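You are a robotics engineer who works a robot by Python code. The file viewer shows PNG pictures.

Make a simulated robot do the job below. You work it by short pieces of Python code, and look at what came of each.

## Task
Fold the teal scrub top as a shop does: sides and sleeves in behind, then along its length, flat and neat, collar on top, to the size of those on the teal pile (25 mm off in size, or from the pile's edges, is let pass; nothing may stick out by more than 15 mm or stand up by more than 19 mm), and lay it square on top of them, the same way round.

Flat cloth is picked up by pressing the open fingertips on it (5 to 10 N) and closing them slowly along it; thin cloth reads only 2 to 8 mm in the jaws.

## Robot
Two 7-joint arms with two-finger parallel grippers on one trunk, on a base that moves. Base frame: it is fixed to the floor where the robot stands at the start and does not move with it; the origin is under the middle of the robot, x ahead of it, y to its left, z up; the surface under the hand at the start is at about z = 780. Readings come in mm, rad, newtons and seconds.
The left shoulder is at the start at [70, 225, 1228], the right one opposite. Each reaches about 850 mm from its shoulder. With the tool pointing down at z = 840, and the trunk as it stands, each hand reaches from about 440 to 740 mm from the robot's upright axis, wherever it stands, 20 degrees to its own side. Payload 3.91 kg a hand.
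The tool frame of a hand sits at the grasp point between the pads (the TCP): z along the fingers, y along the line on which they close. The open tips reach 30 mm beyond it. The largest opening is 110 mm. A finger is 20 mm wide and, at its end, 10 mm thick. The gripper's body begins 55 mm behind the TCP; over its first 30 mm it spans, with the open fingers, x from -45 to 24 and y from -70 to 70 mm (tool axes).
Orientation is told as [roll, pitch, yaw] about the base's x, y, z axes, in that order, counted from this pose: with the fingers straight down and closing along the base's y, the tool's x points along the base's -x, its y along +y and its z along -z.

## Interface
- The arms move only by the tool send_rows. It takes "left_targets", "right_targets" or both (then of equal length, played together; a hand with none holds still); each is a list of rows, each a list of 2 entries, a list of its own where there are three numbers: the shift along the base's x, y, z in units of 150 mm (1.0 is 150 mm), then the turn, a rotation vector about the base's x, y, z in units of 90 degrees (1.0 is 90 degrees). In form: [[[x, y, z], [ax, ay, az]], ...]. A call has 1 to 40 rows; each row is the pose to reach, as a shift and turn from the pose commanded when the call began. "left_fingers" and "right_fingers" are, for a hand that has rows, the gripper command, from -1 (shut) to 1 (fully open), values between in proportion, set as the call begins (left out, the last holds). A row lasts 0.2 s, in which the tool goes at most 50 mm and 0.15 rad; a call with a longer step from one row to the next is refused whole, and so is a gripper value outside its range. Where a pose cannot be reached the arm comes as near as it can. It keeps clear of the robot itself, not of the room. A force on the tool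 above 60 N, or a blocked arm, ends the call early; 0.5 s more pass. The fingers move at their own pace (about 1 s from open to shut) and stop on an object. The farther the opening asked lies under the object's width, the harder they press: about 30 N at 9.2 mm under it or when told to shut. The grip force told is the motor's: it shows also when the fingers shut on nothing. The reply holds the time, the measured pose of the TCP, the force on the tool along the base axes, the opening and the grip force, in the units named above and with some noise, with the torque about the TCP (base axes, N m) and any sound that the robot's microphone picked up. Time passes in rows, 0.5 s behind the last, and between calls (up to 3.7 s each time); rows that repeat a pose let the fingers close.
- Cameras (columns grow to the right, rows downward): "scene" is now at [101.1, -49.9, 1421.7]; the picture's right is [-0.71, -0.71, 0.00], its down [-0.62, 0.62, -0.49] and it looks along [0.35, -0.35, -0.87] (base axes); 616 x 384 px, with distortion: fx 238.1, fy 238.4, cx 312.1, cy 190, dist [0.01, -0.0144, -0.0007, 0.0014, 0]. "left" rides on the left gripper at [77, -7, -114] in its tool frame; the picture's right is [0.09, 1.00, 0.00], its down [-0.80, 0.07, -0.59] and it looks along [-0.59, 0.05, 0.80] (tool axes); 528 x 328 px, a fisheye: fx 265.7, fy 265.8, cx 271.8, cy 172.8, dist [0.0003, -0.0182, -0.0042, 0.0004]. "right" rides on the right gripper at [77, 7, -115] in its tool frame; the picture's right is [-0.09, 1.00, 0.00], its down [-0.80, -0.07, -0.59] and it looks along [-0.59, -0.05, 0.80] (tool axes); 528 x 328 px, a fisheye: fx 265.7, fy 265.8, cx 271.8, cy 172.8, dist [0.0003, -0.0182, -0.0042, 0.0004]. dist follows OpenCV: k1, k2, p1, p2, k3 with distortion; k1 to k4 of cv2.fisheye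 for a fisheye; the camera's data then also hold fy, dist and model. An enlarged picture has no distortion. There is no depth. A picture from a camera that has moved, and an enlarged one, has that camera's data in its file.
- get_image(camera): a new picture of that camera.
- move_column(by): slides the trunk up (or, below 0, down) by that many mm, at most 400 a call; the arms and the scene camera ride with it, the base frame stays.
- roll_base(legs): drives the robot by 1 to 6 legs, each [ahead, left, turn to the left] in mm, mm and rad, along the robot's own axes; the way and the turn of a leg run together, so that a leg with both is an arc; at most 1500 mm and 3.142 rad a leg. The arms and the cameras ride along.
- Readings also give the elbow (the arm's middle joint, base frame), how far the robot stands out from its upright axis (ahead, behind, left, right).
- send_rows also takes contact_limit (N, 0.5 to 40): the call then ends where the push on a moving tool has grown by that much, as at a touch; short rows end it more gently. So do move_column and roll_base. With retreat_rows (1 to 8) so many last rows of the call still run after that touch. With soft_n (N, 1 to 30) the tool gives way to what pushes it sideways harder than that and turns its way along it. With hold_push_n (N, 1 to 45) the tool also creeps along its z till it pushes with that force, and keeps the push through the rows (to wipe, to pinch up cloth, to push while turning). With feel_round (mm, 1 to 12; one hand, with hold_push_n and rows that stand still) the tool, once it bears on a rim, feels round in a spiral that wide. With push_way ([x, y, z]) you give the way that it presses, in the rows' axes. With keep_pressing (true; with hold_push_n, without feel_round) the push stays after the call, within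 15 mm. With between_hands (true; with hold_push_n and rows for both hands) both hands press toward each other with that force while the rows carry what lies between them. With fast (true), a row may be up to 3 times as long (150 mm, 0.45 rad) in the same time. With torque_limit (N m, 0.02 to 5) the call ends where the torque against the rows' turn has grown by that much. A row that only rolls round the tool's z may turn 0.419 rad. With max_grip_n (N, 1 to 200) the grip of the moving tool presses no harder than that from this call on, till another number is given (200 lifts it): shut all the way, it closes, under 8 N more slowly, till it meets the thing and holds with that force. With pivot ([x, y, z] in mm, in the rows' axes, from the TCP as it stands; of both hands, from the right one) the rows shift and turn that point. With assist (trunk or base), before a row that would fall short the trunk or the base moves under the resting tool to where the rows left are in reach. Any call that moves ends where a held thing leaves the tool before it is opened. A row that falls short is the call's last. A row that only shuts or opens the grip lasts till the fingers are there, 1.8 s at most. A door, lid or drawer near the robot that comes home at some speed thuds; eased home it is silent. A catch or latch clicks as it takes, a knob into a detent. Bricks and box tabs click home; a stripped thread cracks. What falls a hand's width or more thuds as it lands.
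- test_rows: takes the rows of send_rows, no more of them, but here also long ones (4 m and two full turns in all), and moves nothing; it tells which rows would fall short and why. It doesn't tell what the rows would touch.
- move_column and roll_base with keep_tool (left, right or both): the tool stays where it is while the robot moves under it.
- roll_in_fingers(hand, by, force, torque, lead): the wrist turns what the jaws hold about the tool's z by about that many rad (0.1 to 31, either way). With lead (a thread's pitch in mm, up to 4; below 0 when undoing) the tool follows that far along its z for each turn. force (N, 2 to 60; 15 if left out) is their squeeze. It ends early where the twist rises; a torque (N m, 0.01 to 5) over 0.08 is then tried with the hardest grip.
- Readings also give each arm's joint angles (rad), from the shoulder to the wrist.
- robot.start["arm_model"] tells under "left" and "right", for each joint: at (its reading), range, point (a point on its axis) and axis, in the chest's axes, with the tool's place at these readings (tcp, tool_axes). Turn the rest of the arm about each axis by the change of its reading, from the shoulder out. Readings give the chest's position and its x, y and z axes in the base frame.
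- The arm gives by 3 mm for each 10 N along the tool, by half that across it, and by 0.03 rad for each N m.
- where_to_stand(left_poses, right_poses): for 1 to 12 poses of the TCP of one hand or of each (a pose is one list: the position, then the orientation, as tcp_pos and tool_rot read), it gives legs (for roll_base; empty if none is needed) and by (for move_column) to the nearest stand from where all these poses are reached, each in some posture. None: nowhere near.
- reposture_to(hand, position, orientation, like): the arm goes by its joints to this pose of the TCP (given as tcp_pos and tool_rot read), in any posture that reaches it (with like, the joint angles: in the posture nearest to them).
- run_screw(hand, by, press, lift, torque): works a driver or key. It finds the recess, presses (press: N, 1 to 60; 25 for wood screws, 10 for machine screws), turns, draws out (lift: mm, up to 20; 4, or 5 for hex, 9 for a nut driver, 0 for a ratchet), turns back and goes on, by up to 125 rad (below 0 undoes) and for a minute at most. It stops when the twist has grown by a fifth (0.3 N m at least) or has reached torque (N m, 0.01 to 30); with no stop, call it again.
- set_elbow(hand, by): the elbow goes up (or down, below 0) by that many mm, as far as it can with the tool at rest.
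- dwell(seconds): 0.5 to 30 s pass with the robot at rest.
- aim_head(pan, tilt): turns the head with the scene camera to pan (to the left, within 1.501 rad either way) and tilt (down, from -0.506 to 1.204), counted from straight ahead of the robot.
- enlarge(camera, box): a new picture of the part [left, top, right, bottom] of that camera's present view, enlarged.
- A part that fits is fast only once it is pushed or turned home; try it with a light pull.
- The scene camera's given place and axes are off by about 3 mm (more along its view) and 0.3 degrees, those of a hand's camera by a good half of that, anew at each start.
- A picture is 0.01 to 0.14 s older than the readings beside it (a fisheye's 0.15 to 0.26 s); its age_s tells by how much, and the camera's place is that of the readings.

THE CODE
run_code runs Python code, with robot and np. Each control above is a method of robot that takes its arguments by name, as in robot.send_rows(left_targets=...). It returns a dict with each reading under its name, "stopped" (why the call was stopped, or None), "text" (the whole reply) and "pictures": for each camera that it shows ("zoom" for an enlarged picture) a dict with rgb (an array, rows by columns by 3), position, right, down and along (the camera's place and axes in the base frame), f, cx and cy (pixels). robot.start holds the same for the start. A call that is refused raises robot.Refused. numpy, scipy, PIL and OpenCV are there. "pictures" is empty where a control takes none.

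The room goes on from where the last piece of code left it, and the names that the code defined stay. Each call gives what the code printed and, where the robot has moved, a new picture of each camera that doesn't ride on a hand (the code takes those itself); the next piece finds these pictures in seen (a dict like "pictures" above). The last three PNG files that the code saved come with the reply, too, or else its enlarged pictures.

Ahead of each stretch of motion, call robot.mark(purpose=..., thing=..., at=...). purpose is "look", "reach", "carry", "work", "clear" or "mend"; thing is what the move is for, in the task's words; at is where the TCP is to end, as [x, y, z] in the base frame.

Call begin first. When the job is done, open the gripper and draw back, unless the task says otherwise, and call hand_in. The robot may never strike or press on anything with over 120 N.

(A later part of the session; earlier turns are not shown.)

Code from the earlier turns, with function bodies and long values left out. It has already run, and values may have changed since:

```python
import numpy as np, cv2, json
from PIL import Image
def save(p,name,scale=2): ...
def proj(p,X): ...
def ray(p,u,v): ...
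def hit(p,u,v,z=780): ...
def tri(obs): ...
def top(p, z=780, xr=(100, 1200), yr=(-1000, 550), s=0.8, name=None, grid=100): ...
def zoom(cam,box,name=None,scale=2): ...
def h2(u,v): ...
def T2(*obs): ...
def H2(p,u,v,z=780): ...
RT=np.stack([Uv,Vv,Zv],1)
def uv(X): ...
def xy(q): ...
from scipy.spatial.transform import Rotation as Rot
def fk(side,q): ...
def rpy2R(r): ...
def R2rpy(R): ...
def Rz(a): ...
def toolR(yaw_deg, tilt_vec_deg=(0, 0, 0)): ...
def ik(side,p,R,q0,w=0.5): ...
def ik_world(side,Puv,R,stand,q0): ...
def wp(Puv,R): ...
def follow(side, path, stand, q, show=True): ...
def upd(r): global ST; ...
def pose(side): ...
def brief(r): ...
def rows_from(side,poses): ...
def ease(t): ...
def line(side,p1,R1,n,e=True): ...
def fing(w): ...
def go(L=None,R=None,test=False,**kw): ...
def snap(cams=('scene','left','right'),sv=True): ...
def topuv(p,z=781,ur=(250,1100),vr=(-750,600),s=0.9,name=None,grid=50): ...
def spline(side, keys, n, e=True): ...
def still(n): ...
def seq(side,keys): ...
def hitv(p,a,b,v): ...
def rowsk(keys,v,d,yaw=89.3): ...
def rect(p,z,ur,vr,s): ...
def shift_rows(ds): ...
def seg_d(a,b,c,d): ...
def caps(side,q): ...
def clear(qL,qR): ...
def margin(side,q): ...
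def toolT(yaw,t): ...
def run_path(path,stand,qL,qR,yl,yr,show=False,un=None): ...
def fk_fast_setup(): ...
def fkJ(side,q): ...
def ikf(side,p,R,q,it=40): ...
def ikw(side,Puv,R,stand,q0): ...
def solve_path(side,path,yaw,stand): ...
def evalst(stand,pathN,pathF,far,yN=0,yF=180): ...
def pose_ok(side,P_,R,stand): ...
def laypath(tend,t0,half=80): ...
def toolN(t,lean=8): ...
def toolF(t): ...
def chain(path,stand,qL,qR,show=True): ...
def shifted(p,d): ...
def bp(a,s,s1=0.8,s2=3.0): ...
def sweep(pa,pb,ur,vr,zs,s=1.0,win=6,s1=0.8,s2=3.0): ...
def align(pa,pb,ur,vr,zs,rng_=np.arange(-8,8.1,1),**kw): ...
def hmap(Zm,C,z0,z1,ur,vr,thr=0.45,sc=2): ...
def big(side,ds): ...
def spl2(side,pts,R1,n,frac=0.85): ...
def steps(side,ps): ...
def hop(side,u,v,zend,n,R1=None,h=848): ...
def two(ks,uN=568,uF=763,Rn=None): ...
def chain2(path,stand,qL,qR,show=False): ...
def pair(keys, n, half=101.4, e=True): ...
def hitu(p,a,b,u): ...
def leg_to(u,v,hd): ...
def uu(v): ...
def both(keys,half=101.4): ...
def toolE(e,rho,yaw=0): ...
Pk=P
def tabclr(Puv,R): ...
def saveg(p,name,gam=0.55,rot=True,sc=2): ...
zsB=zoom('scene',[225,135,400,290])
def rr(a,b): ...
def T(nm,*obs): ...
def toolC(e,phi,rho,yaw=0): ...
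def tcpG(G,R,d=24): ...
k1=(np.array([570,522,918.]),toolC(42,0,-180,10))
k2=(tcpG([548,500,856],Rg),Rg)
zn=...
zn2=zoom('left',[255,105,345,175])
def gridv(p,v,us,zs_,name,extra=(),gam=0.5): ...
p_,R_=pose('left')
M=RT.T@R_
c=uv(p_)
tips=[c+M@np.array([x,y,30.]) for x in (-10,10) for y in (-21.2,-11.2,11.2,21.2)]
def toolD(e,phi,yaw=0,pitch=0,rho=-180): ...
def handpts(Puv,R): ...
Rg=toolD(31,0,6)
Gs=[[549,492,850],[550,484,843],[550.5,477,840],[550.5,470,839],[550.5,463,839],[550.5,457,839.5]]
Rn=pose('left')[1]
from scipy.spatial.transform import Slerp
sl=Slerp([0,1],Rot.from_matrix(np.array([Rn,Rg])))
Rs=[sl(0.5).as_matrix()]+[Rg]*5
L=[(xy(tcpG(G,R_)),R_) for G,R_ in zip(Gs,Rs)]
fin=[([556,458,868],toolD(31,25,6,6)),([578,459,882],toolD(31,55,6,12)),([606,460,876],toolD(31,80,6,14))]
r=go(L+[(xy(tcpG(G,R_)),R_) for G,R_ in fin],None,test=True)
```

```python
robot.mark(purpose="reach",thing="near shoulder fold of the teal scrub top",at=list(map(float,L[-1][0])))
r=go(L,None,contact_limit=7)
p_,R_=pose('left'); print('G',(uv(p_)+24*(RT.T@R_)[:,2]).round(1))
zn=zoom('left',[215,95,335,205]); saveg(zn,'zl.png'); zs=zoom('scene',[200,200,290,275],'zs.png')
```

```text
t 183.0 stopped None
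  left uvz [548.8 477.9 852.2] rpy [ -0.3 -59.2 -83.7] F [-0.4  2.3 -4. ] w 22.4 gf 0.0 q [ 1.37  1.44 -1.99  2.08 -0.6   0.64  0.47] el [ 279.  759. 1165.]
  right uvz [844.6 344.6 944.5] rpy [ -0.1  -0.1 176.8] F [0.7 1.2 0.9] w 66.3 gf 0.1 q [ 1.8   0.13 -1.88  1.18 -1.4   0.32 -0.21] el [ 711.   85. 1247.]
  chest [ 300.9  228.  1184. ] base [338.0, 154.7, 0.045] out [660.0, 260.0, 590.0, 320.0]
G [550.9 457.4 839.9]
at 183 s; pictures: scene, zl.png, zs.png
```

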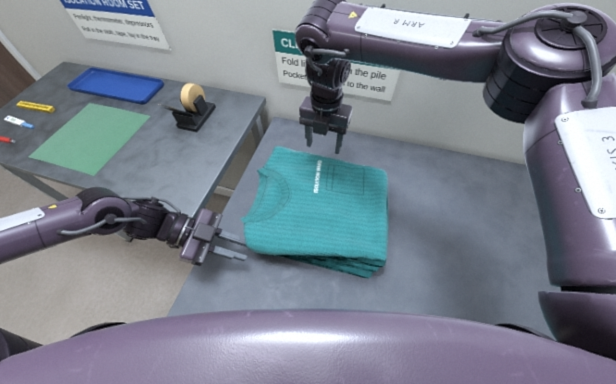

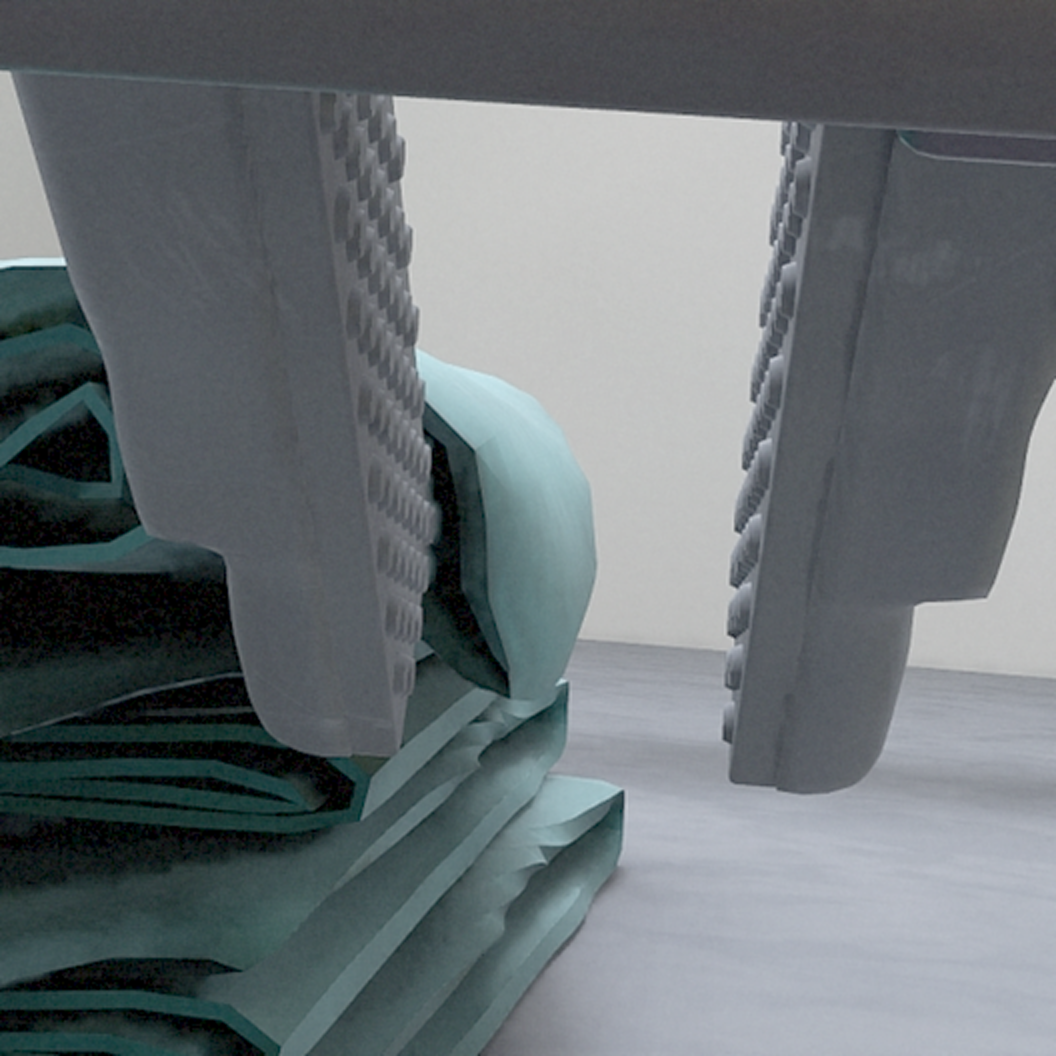

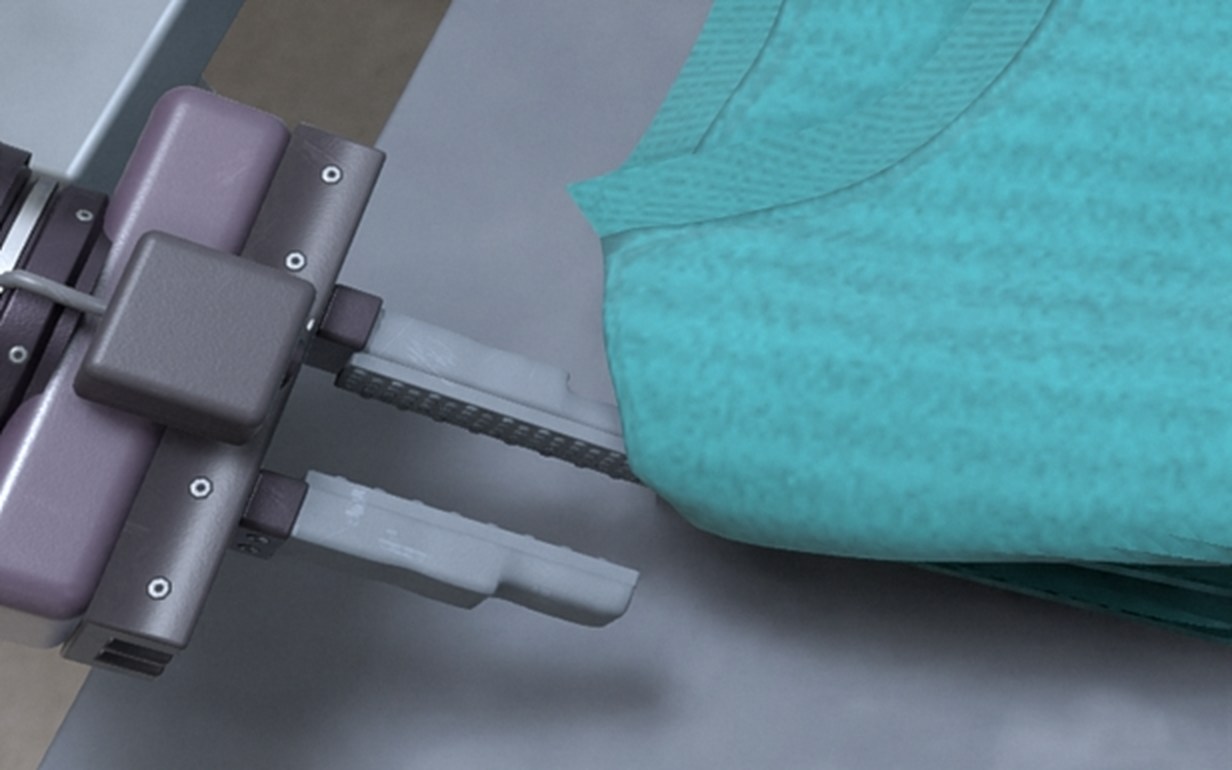

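```python
zsC=zoom('scene',[225,135,400,290])
a=topuv(zsB,855,(520,900),(110,560),1.6); b=topuv(zsC,855,(520,900),(110,560),1.6)
Image.fromarray(np.hstack([a,b])).save('top.png')
T('corner',(zn,*rr(475,452)),(zs,632,470))
T('bottom',(zn,*rr(512,700)),(zs,700,525))
Pr=snap(['right'])
```

```text
corner [558.1 453.4 850.6] [0.1 0.1]
bottom [555.6 440.1 831.8] [0.4 0.4]
at 183 s; pictures: top.png, right.png
```

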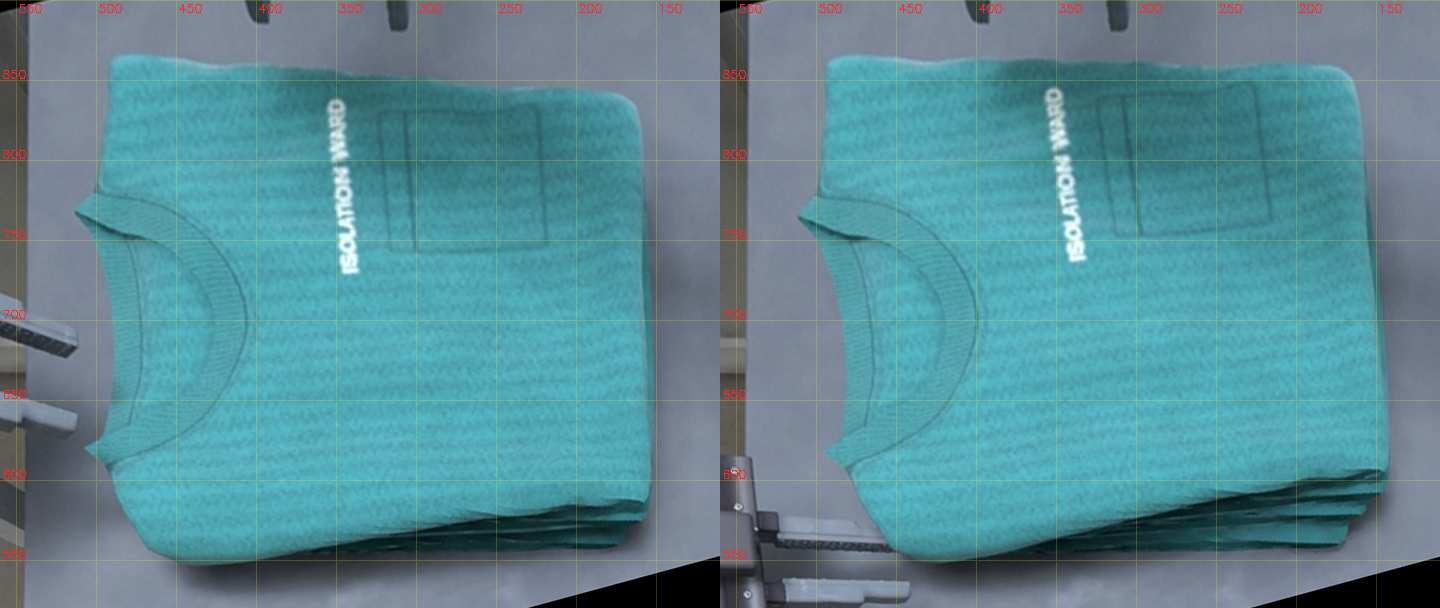

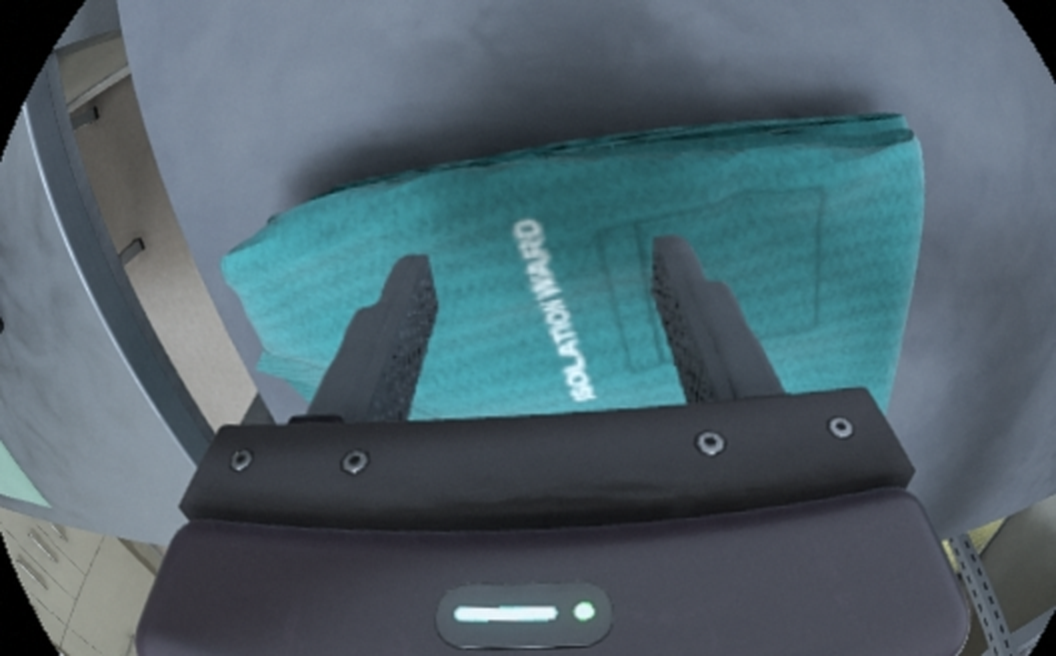

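```python
zrC=zoom('right',[330,40,480,130]); zsD=zoom('scene',[300,235,400,290])
ims=[]
for pa,pb,z,ur,vr in ((Pk['right'],Pr['right'],820,(800,900),(120,520)),(zsB,zsC,820,(530,640),(120,520))):
    for p in (pa,pb): ims.append((255*(topuv(p,z,ur,vr,3.0,grid=20)/255.)**0.7).astype(np.uint8))
Image.fromarray(np.vstack(ims)).save('top.png')
saveg(zrC,'zr.png',0.7,False); saveg(zsD,'zs.png',0.7,False)
```

```text
at 183 s; pictures: top.png, zr.png, zs.png
```

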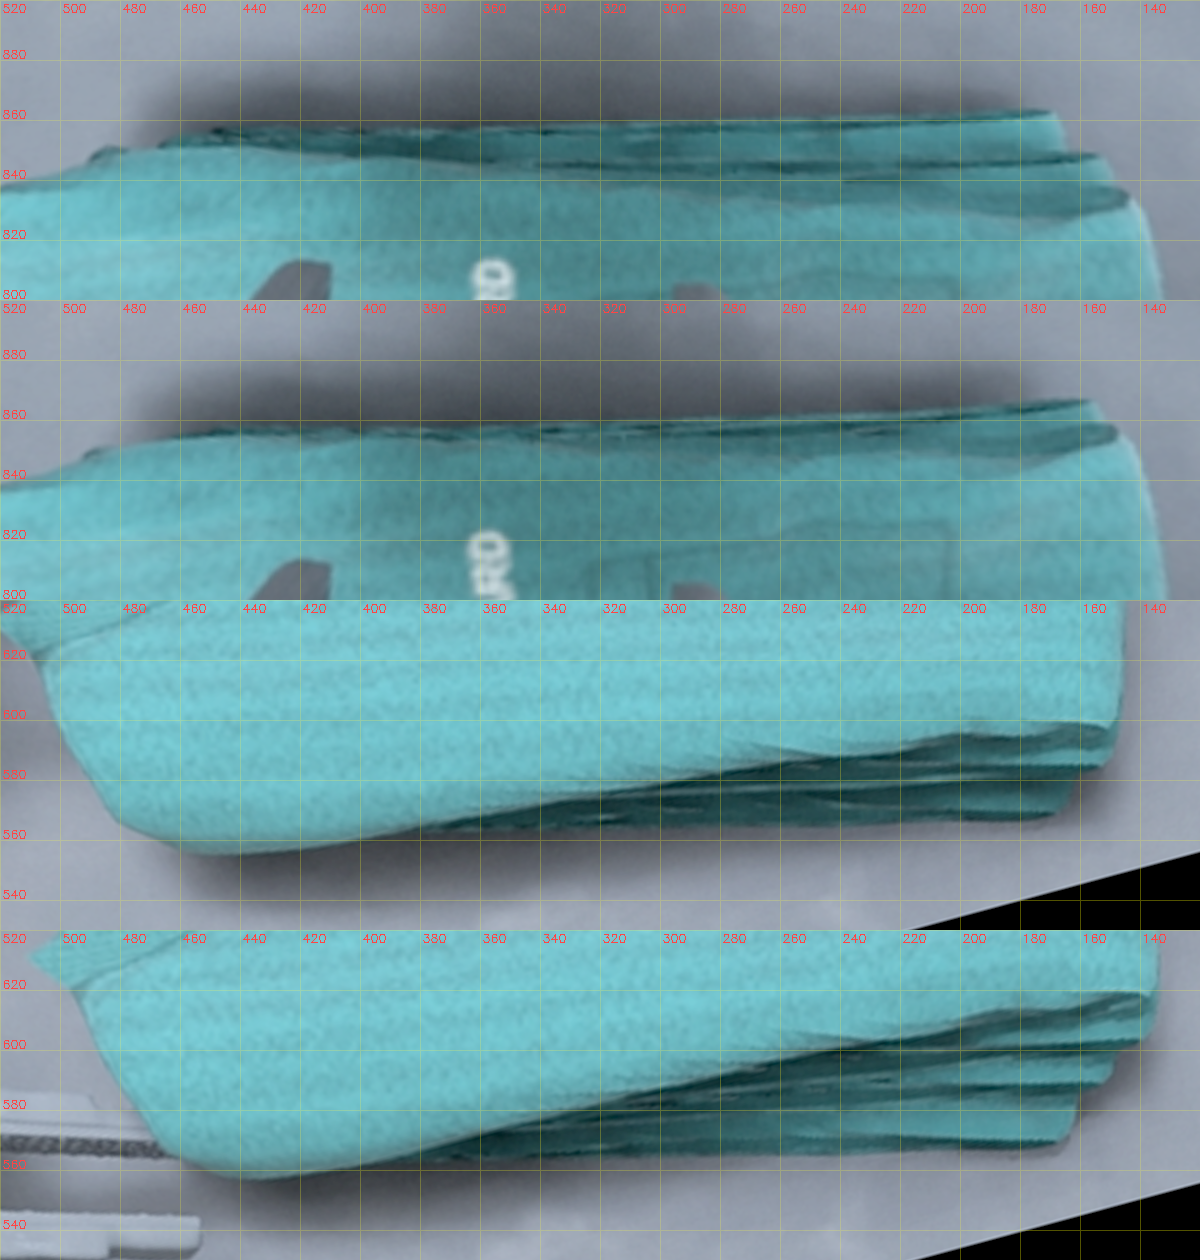

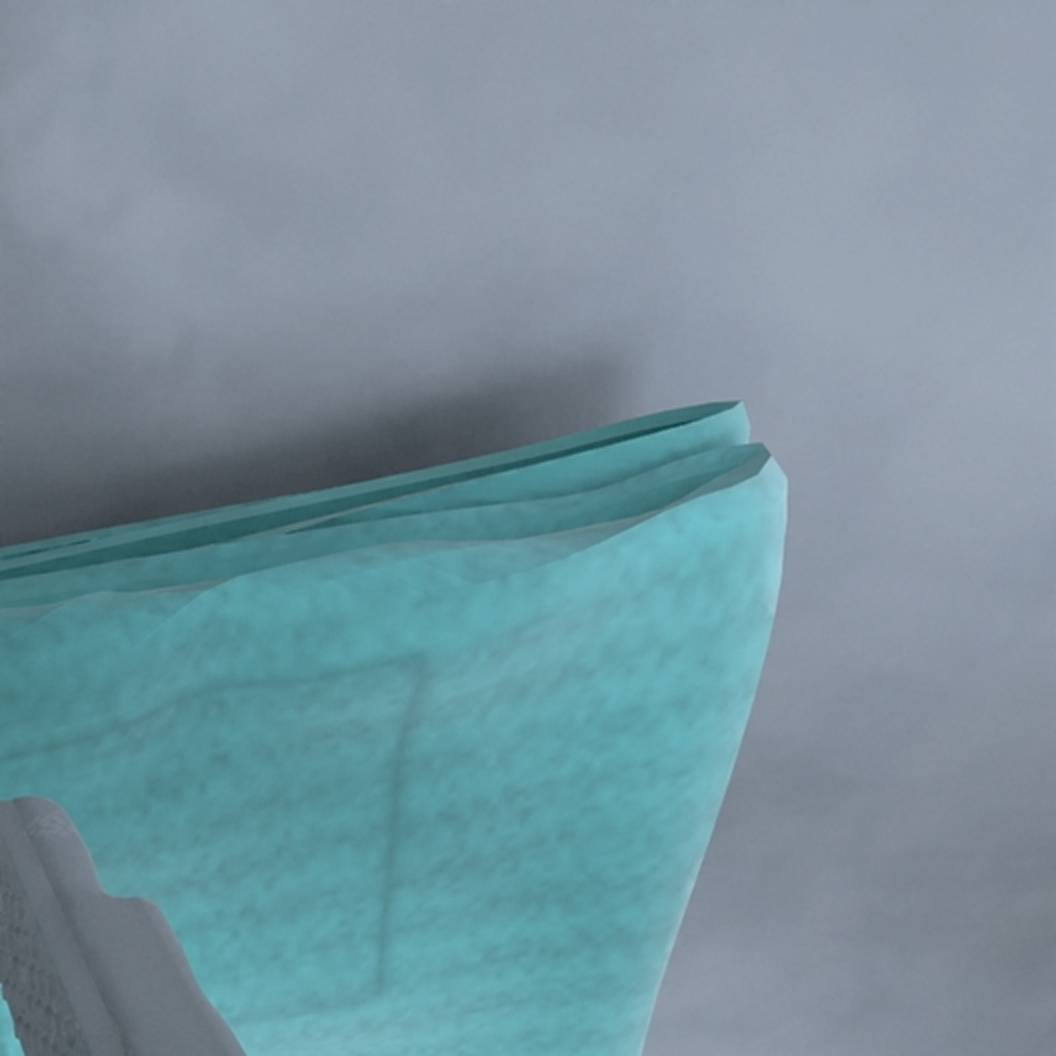

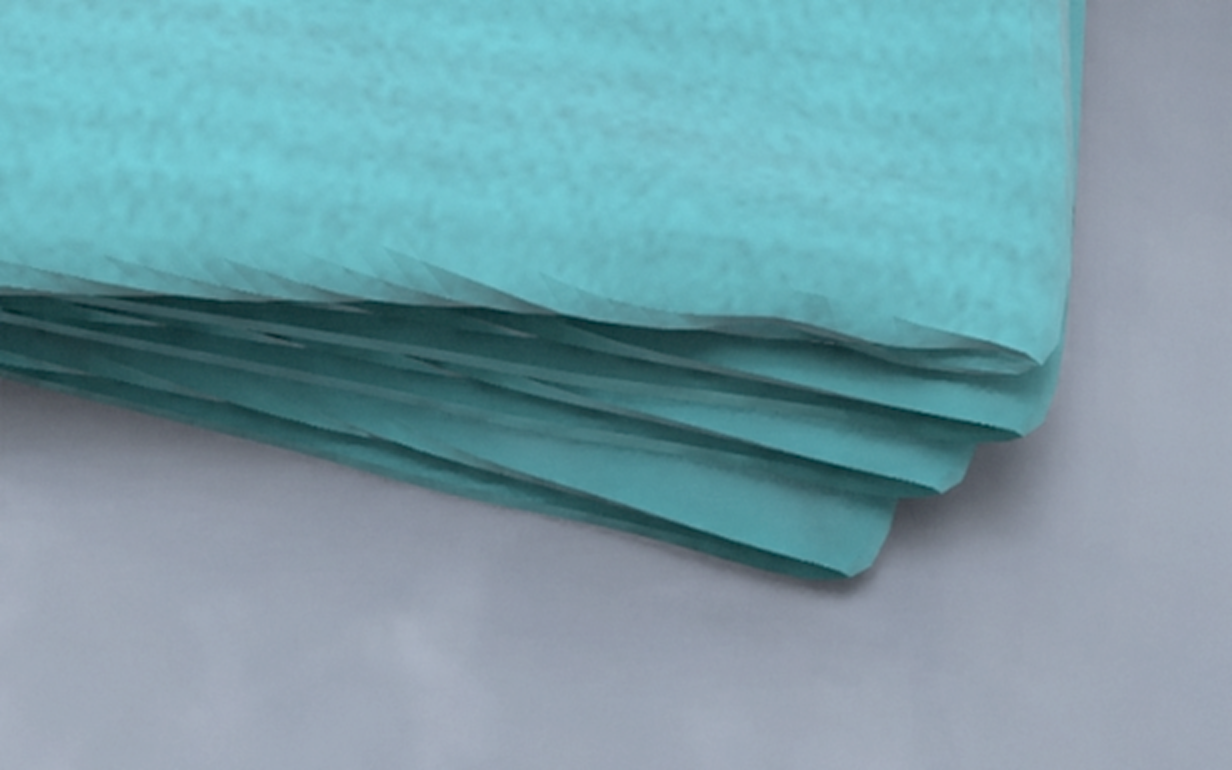

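```python
Gs=[[550,457.5,846],[549,454.5,850],[548,450,851],[547.5,445,850.5],[547.5,440,849],[547.5,439,848.5]]
L=[(xy(tcpG(G,Rg)),Rg) for G in Gs]
robot.mark(purpose="reach",thing="near shoulder fold of the teal scrub top",at=list(map(float,L[-1][0])))
r=go(L,None,contact_limit=6)
p_,R_=pose('left'); print('G',(uv(p_)+24*(RT.T@R_)[:,2]).round(1))
zn=zoom('left',[215,95,335,205]); saveg(zn,'zl.png'); zs=zoom('scene',[200,200,290,275],'zs.png')
zsE=zoom('scene',[225,135,400,290])
a=topuv(zsC,855,(520,900),(110,560),1.6); b=topuv(zsE,855,(520,900),(110,560),1.6)
Image.fromarray(np.hstack([a,b])).save('top.png')
```

```text
t 184.7 stopped None
  left uvz [545.2 459.3 860.7] rpy [ -0.3 -59.2 -83.6] F [-0.3  1.5 -1.9] w 22.4 gf 0.0 q [ 1.43  1.45 -2.06  2.14 -0.57  0.6   0.51] el [ 279.  759. 1168.]
  right uvz [844.7 344.6 944.5] rpy [ -0.1   0.  176.8] F [0.7 1.1 0.8] w 66.3 gf 0.1 q [ 1.8   0.13 -1.88  1.18 -1.4   0.32 -0.21] el [ 711.   85. 1247.]
  chest [ 301.1  227.8 1184.2] base [338.0, 154.6, 0.045] out [660.0, 260.0, 590.0, 320.0]
G [547.4 438.8 848.4]
at 185 s; pictures: scene, zl.png, zs.png, top.png
```

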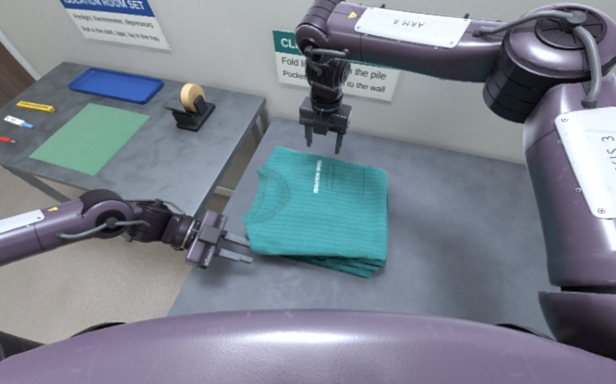

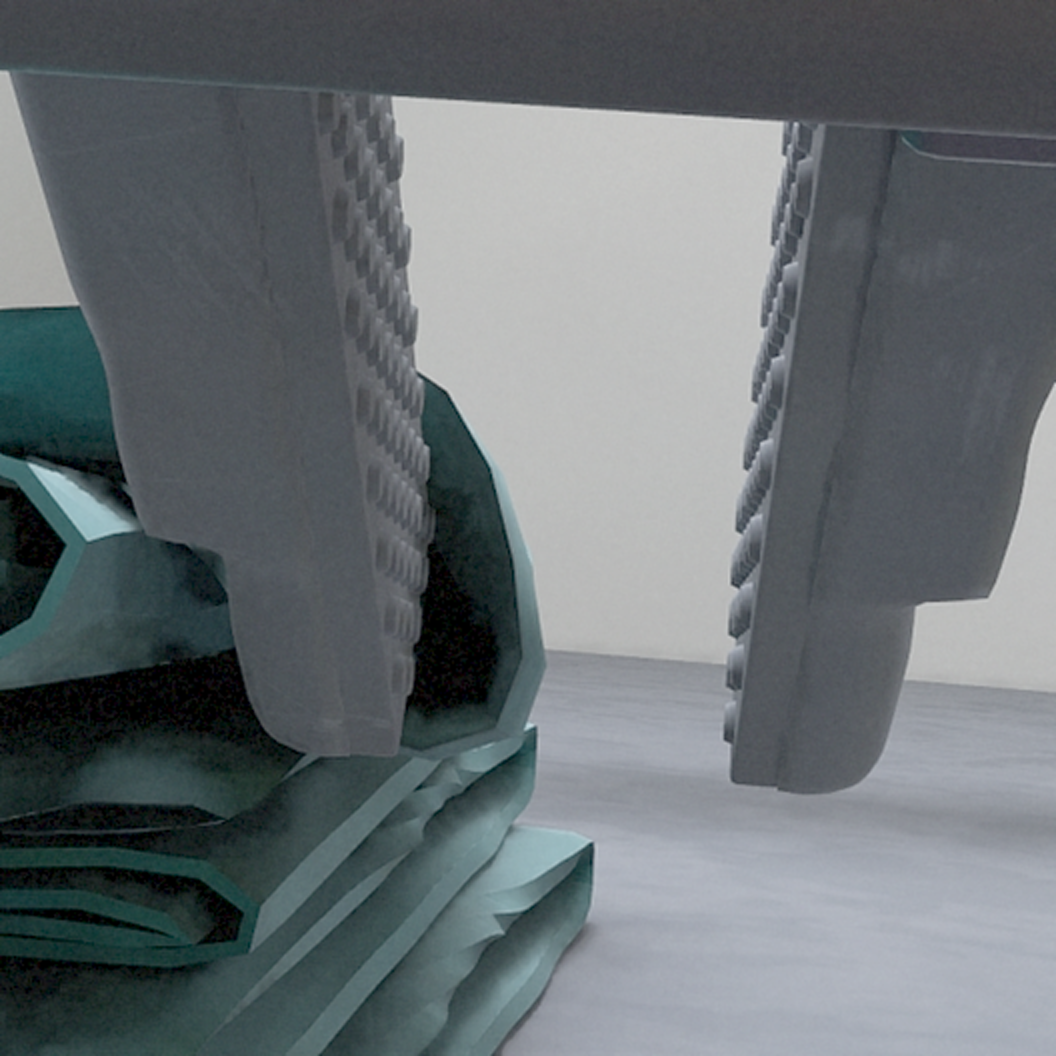

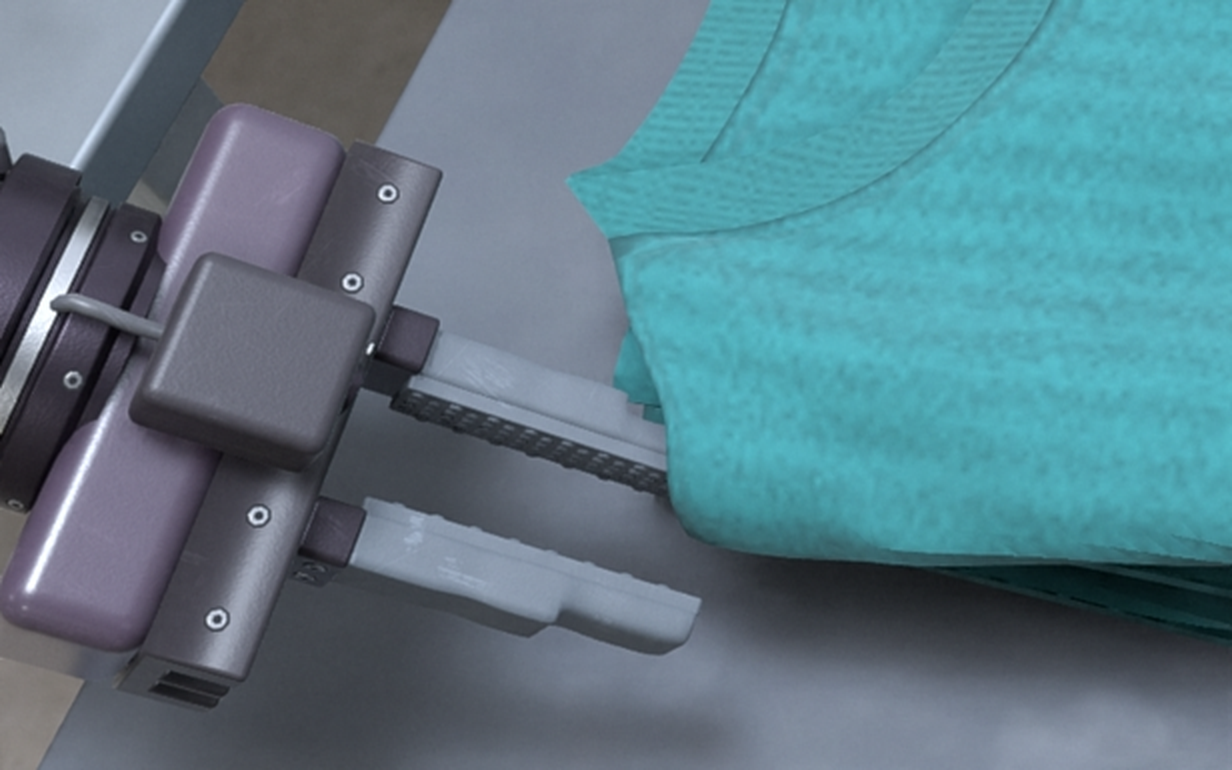

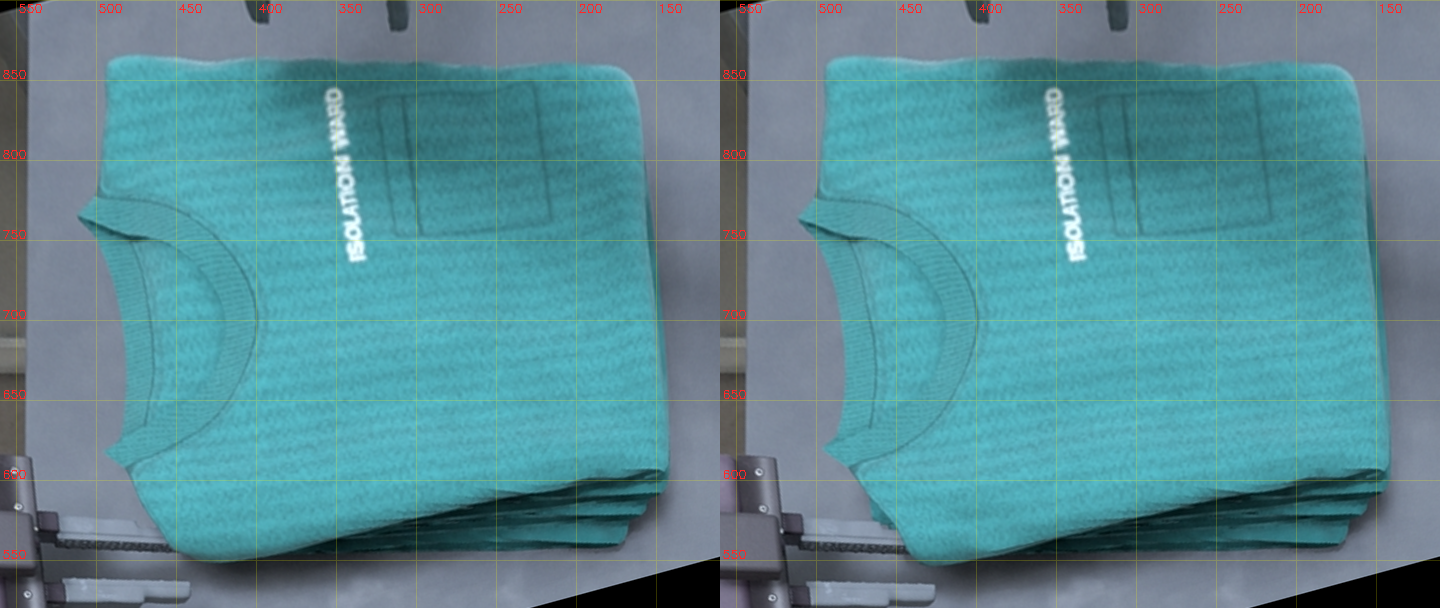

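```python
p_,R_=pose('left'); M=RT.T@R_; c=uv(p_)
def projpx(p,X):
    q,ok=proj(p,xy(X)[None]); return q[0]*2+.5
im=cv2.resize(zs['rgb'],None,fx=2,fy=2,interpolation=cv2.INTER_CUBIC)
for i,(a,b) in enumerate([(430,378),(490,470),(517,580),(522,660),(500,735),(430,750)]):
    col=[(255,0,0),(255,255,0),(0,0,255),(255,0,255),(255,128,0),(255,255,255)][i]
    for v in range(415,461,5):
        X=hitv(zn,*rr(a,b),v); q=projpx(zs,X); cv2.circle(im,(int(q[0]),int(q[1])),3 if v%10==0 else 1,col,-1)
    print(i,[tuple(np.round(M.T@(hitv(zn,*rr(a,b),v)-c)).astype(int).tolist()) for v in (450,440,430)],hitv(zn,*rr(a,b),440).round())
for x in (-10,10):
    for y in (-21.2,-11.2,11.2,21.2):
        q=projpx(zs,c+M@np.array([x,y,30.])); cv2.circle(im,(int(q[0]),int(q[1])),4,(0,0,0),1)
Image.fromarray(cv2.resize(im[380:700,520:920],None,fx=3,fy=3,interpolation=cv2.INTER_CUBIC)).save('zs.png')
```

```text
0 [(-7, 9, 8), (-13, 10, 16), (-19, 11, 24)] [557. 440. 864.]
1 [(-2, 4, 10), (-8, 5, 19), (-13, 6, 27)] [552. 440. 858.]
2 [(4, 2, 14), (-1, 2, 22), (-6, 3, 31)] [550. 440. 850.]
3 [(9, 1, 16), (4, 2, 25), (-1, 2, 34)] [549. 440. 845.]
4 [(13, 2, 19), (8, 3, 28), (4, 3, 37)] [550. 440. 839.]
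5 [(14, 7, 20), (9, 8, 29), (5, 9, 38)] [555. 440. 838.]
at 185 s; pictures: zs.png
```

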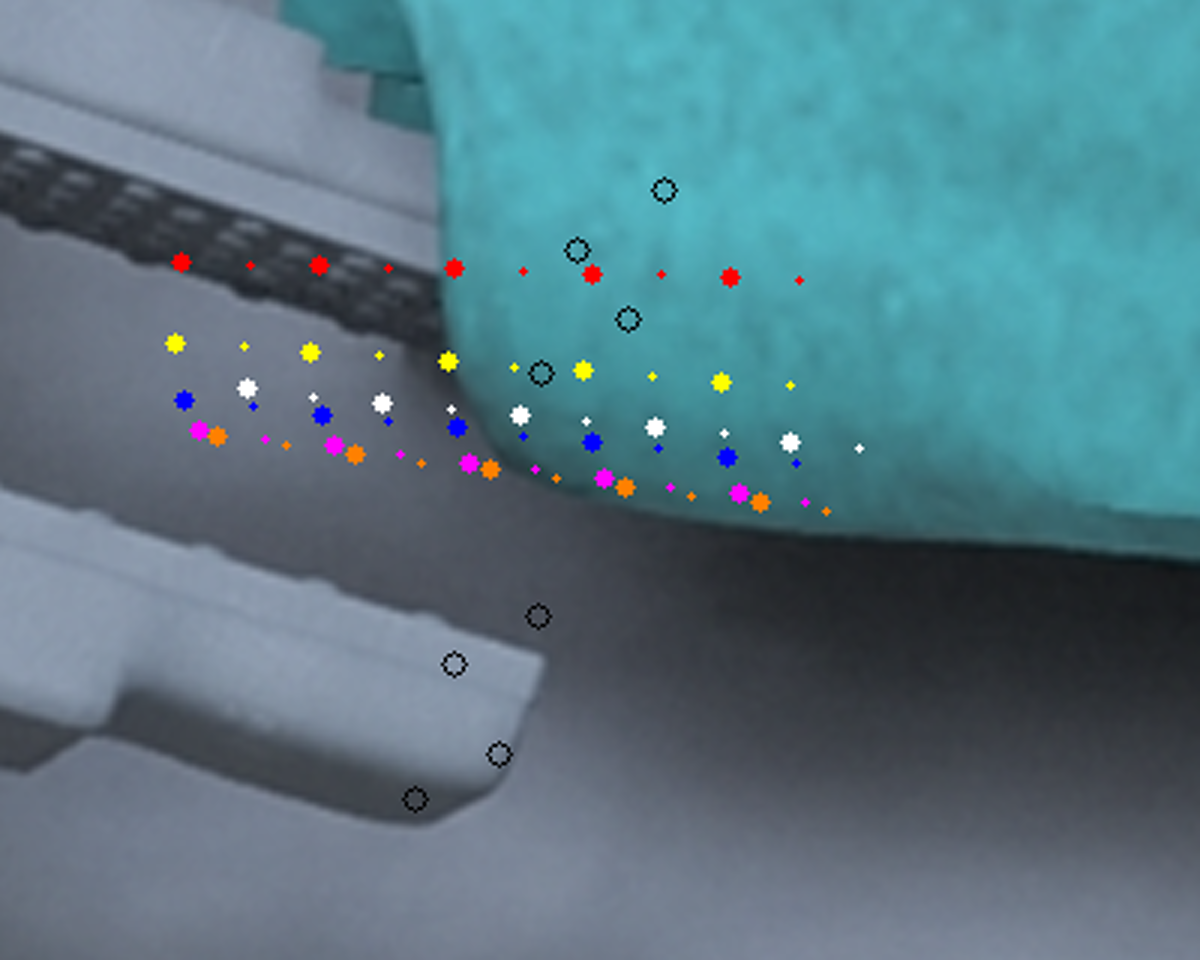

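```python
Gs=[[545.5,435.5,847.8],[544,432,847]]
L=[(xy(tcpG(G,Rg)),Rg) for G in Gs]
r=go(L,None)
robot.mark(purpose="work",thing="near shoulder fold of the teal scrub top",at=list(map(float,L[-1][0])))
r=upd(robot.send_rows(left_targets=shift_rows([(1.5,0,0),(3,0,0.5),(4,0,1),(4,0,1)]),left_fingers=-1)); brief(r)
p_,R_=pose('left'); print('G',(uv(p_)+24*(RT.T@R_)[:,2]).round(1))
zn=zoom('left',[215,95,335,205]); saveg(zn,'zl.png'); zs=zoom('scene',[200,200,290,275],'zs.png')
```

```text
t 185.6 stopped None
  left uvz [541.5 452.1 859.1] rpy [  0.4 -58.7 -84.2] F [ 0.5 -0.3 -2.6] w 22.4 gf 0.1 q [ 1.42  1.45 -2.06  2.16 -0.56  0.56  0.51] el [ 278.  759. 1167.]
  right uvz [844.8 344.5 944.4] rpy [ -0.1  -0.1 176.8] F [0.6 1.1 0.8] w 66.3 gf 0.0 q [ 1.8   0.13 -1.88  1.18 -1.4   0.32 -0.21] el [ 711.   85. 1247.]
  chest [ 301.1  227.8 1184.2] base [338.0, 154.7, 0.045] out [660.0, 260.0, 590.0, 320.0]
t 186.5 stopped None
  left uvz [545.9 452.  860.2] rpy [  0.4 -58.8 -84.2] F [ 1.3  1.4 -4. ] w 2.0 gf 30.0 q [ 1.42  1.44 -2.05  2.15 -0.56  0.57  0.52] el [ 282.  759. 1167.]
  right uvz [844.5 344.6 944.5] rpy [ -0.1  -0.1 176.8] F [0.6 1.1 0.8] w 66.3 gf 0.0 q [ 1.8   0.13 -1.88  1.18 -1.4   0.32 -0.21] el [ 711.   85. 1247.]
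  chest [ 301.1  227.8 1184.2] base [338.0, 154.6, 0.045] out [660.0, 260.0, 590.0, 320.0]
G [548.2 431.6 847.8]
at 187 s; pictures: scene, zl.png, zs.png
```

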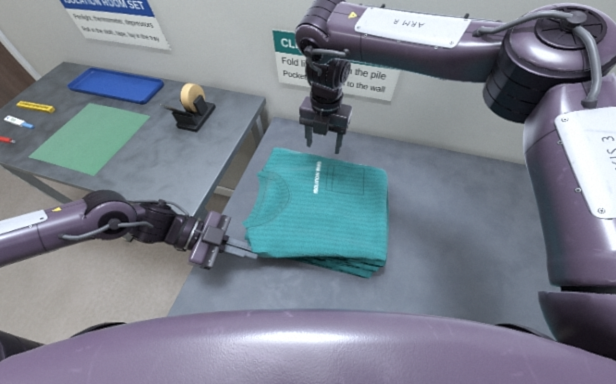

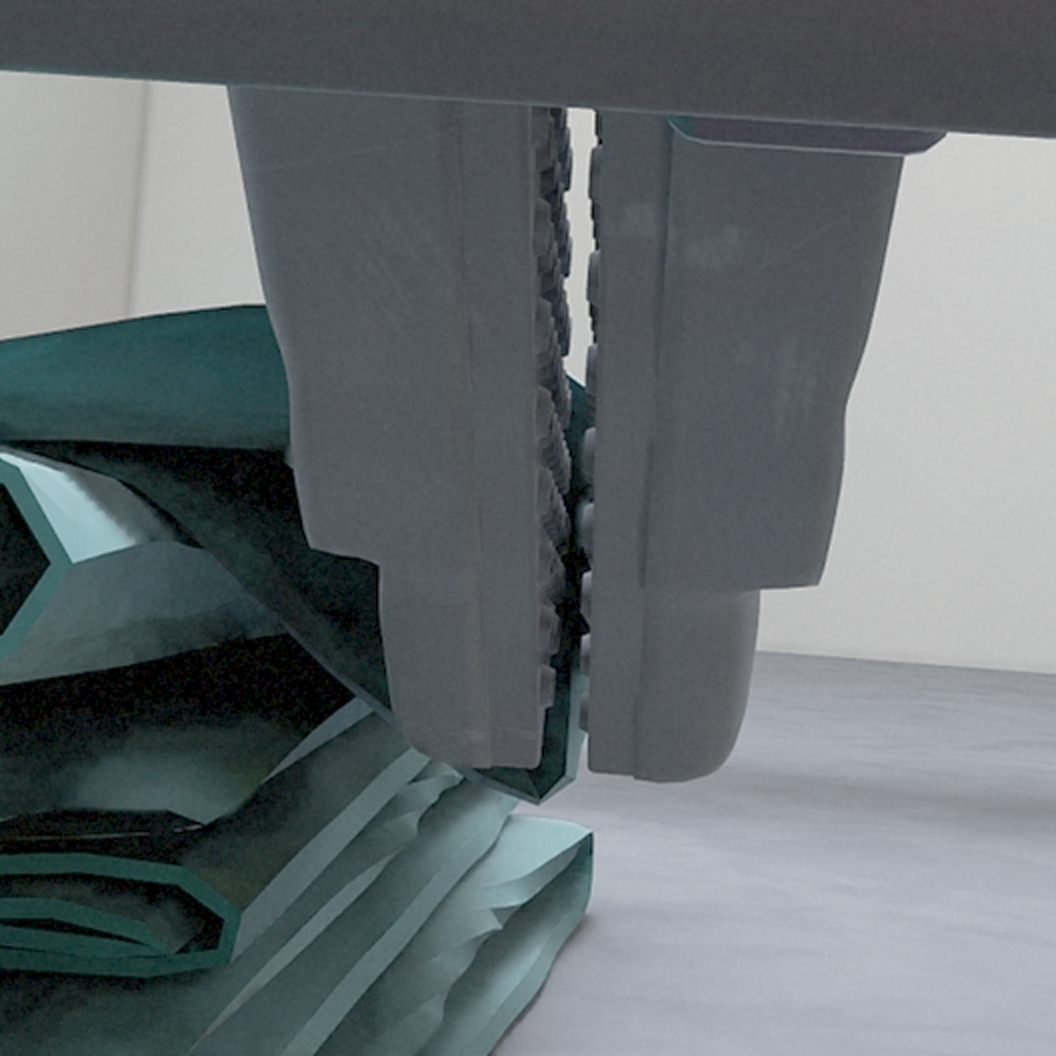

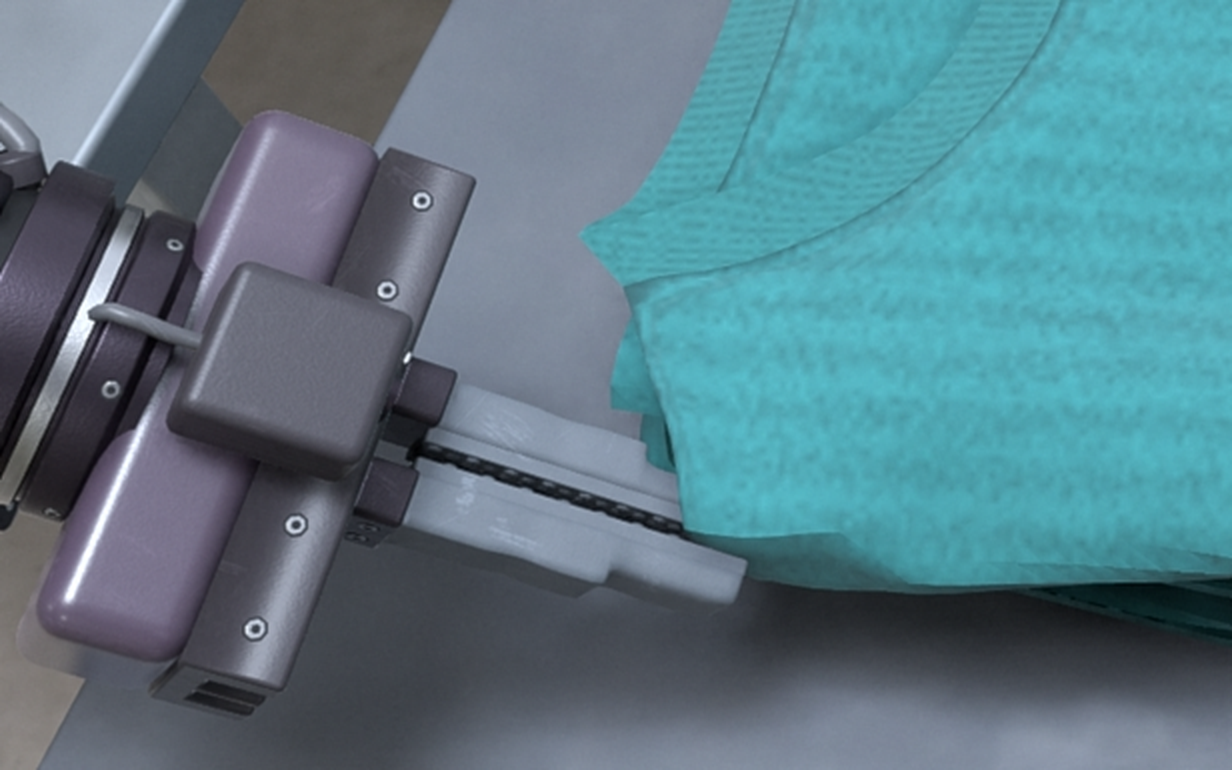

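```python
def Gpath(keys,n,d=24):
    from scipy.interpolate import PchipInterpolator
    p0,R0_=pose('left'); G0=uv(p0)+d*(RT.T@R0_)[:,2]
    Gs=np.array([G0]+[k[0] for k in keys],float); Rs=Rot.from_matrix(np.array([R0_]+[k[1] for k in keys]))
    seg=np.linalg.norm(np.diff(Gs,axis=0),axis=1)+np.array([ (Rs[i+1]*Rs[i].inv()).magnitude()*120 for i in range(len(keys))])
    t=np.r_[0,np.cumsum(seg)]; t/=t[-1]; f=PchipInterpolator(t,Gs); sl=Slerp(t,Rs); out=[]
    for s in np.arange(1,n+1)/n:
        s=min(1,0.5*s+0.5*ease(s)); R_=sl(s).as_matrix(); out.append((xy(tcpG(f(s),R_,d)),R_))
    return out
fin=[([552,438,868],toolD(31,22,6,6)),([574,442,882],toolD(31,54,6,12)),([604,444,877],toolD(31,80,6,14))]
L=Gpath(fin,15); L.append(L[-1]); print(steps('left',L),[tabclr(uv(p_),R_) for p_,R_ in L])
r=go(L,None,test=True)
if 'every row' in r['text'] and steps('left',L)[1]<0.15:
    robot.mark(purpose="work",thing="near shoulder fold of the teal scrub top",at=list(map(float,L[-1][0])))
    r=go(L,None)
    P=snap(['scene','left','right'],sv=False); zs=zoom('scene',[210,170,350,290],'zs.png')
    im=(255*(P['left']['rgb']/255.)**0.65).astype(np.uint8); Image.fromarray(cv2.resize(np.rot90(im,1),None,fx=2,fy=2,interpolation=cv2.INTER_CUBIC)).save('left.png')
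    zn=zoom('left',[215,75,345,205]); im=(255*(zn['rgb']/255.)**0.55).astype(np.uint8); Image.fromarray(cv2.resize(np.rot90(im,1),None,fx=2,fy=2,interpolation=cv2.INTER_CUBIC)).save('zl.png')
```

```text
[5.84 0.13] [(41, 822), (39, 827), (35, 834), (32, 840), (28, 847), (25, 853), (29, 860), (31, 861), (31, 857), (24, 852), (18, 848), (17, 844), (18, 840), (19, 837), (20, 834), (20, 834)]
every row is in reach
t 190.7 stopped None
  left uvz [589.7 462.3 883.4] rpy [  73.9    0.  -141.8] F [ 0.2  0.4 -2.9] w 2.0 gf 30.0 q [ 1.25  1.57 -2.17  2.23  0.15  0.43 -0.77] el [ 239.  753. 1166.]
  right uvz [844.7 344.6 944.3] rpy [ -0.1  -0.1 176.8] F [-0.   1.9  0.6] w 66.3 gf 0.1 q [ 1.81  0.13 -1.88  1.18 -1.4   0.32 -0.21] el [ 711.   85. 1246.]
  chest [ 301.   227.9 1181.9] base [338.0, 154.6, 0.045] out [660.0, 260.0, 590.0, 320.0]
at 192 s; pictures: scene, zs.png, left.png, zl.png
```

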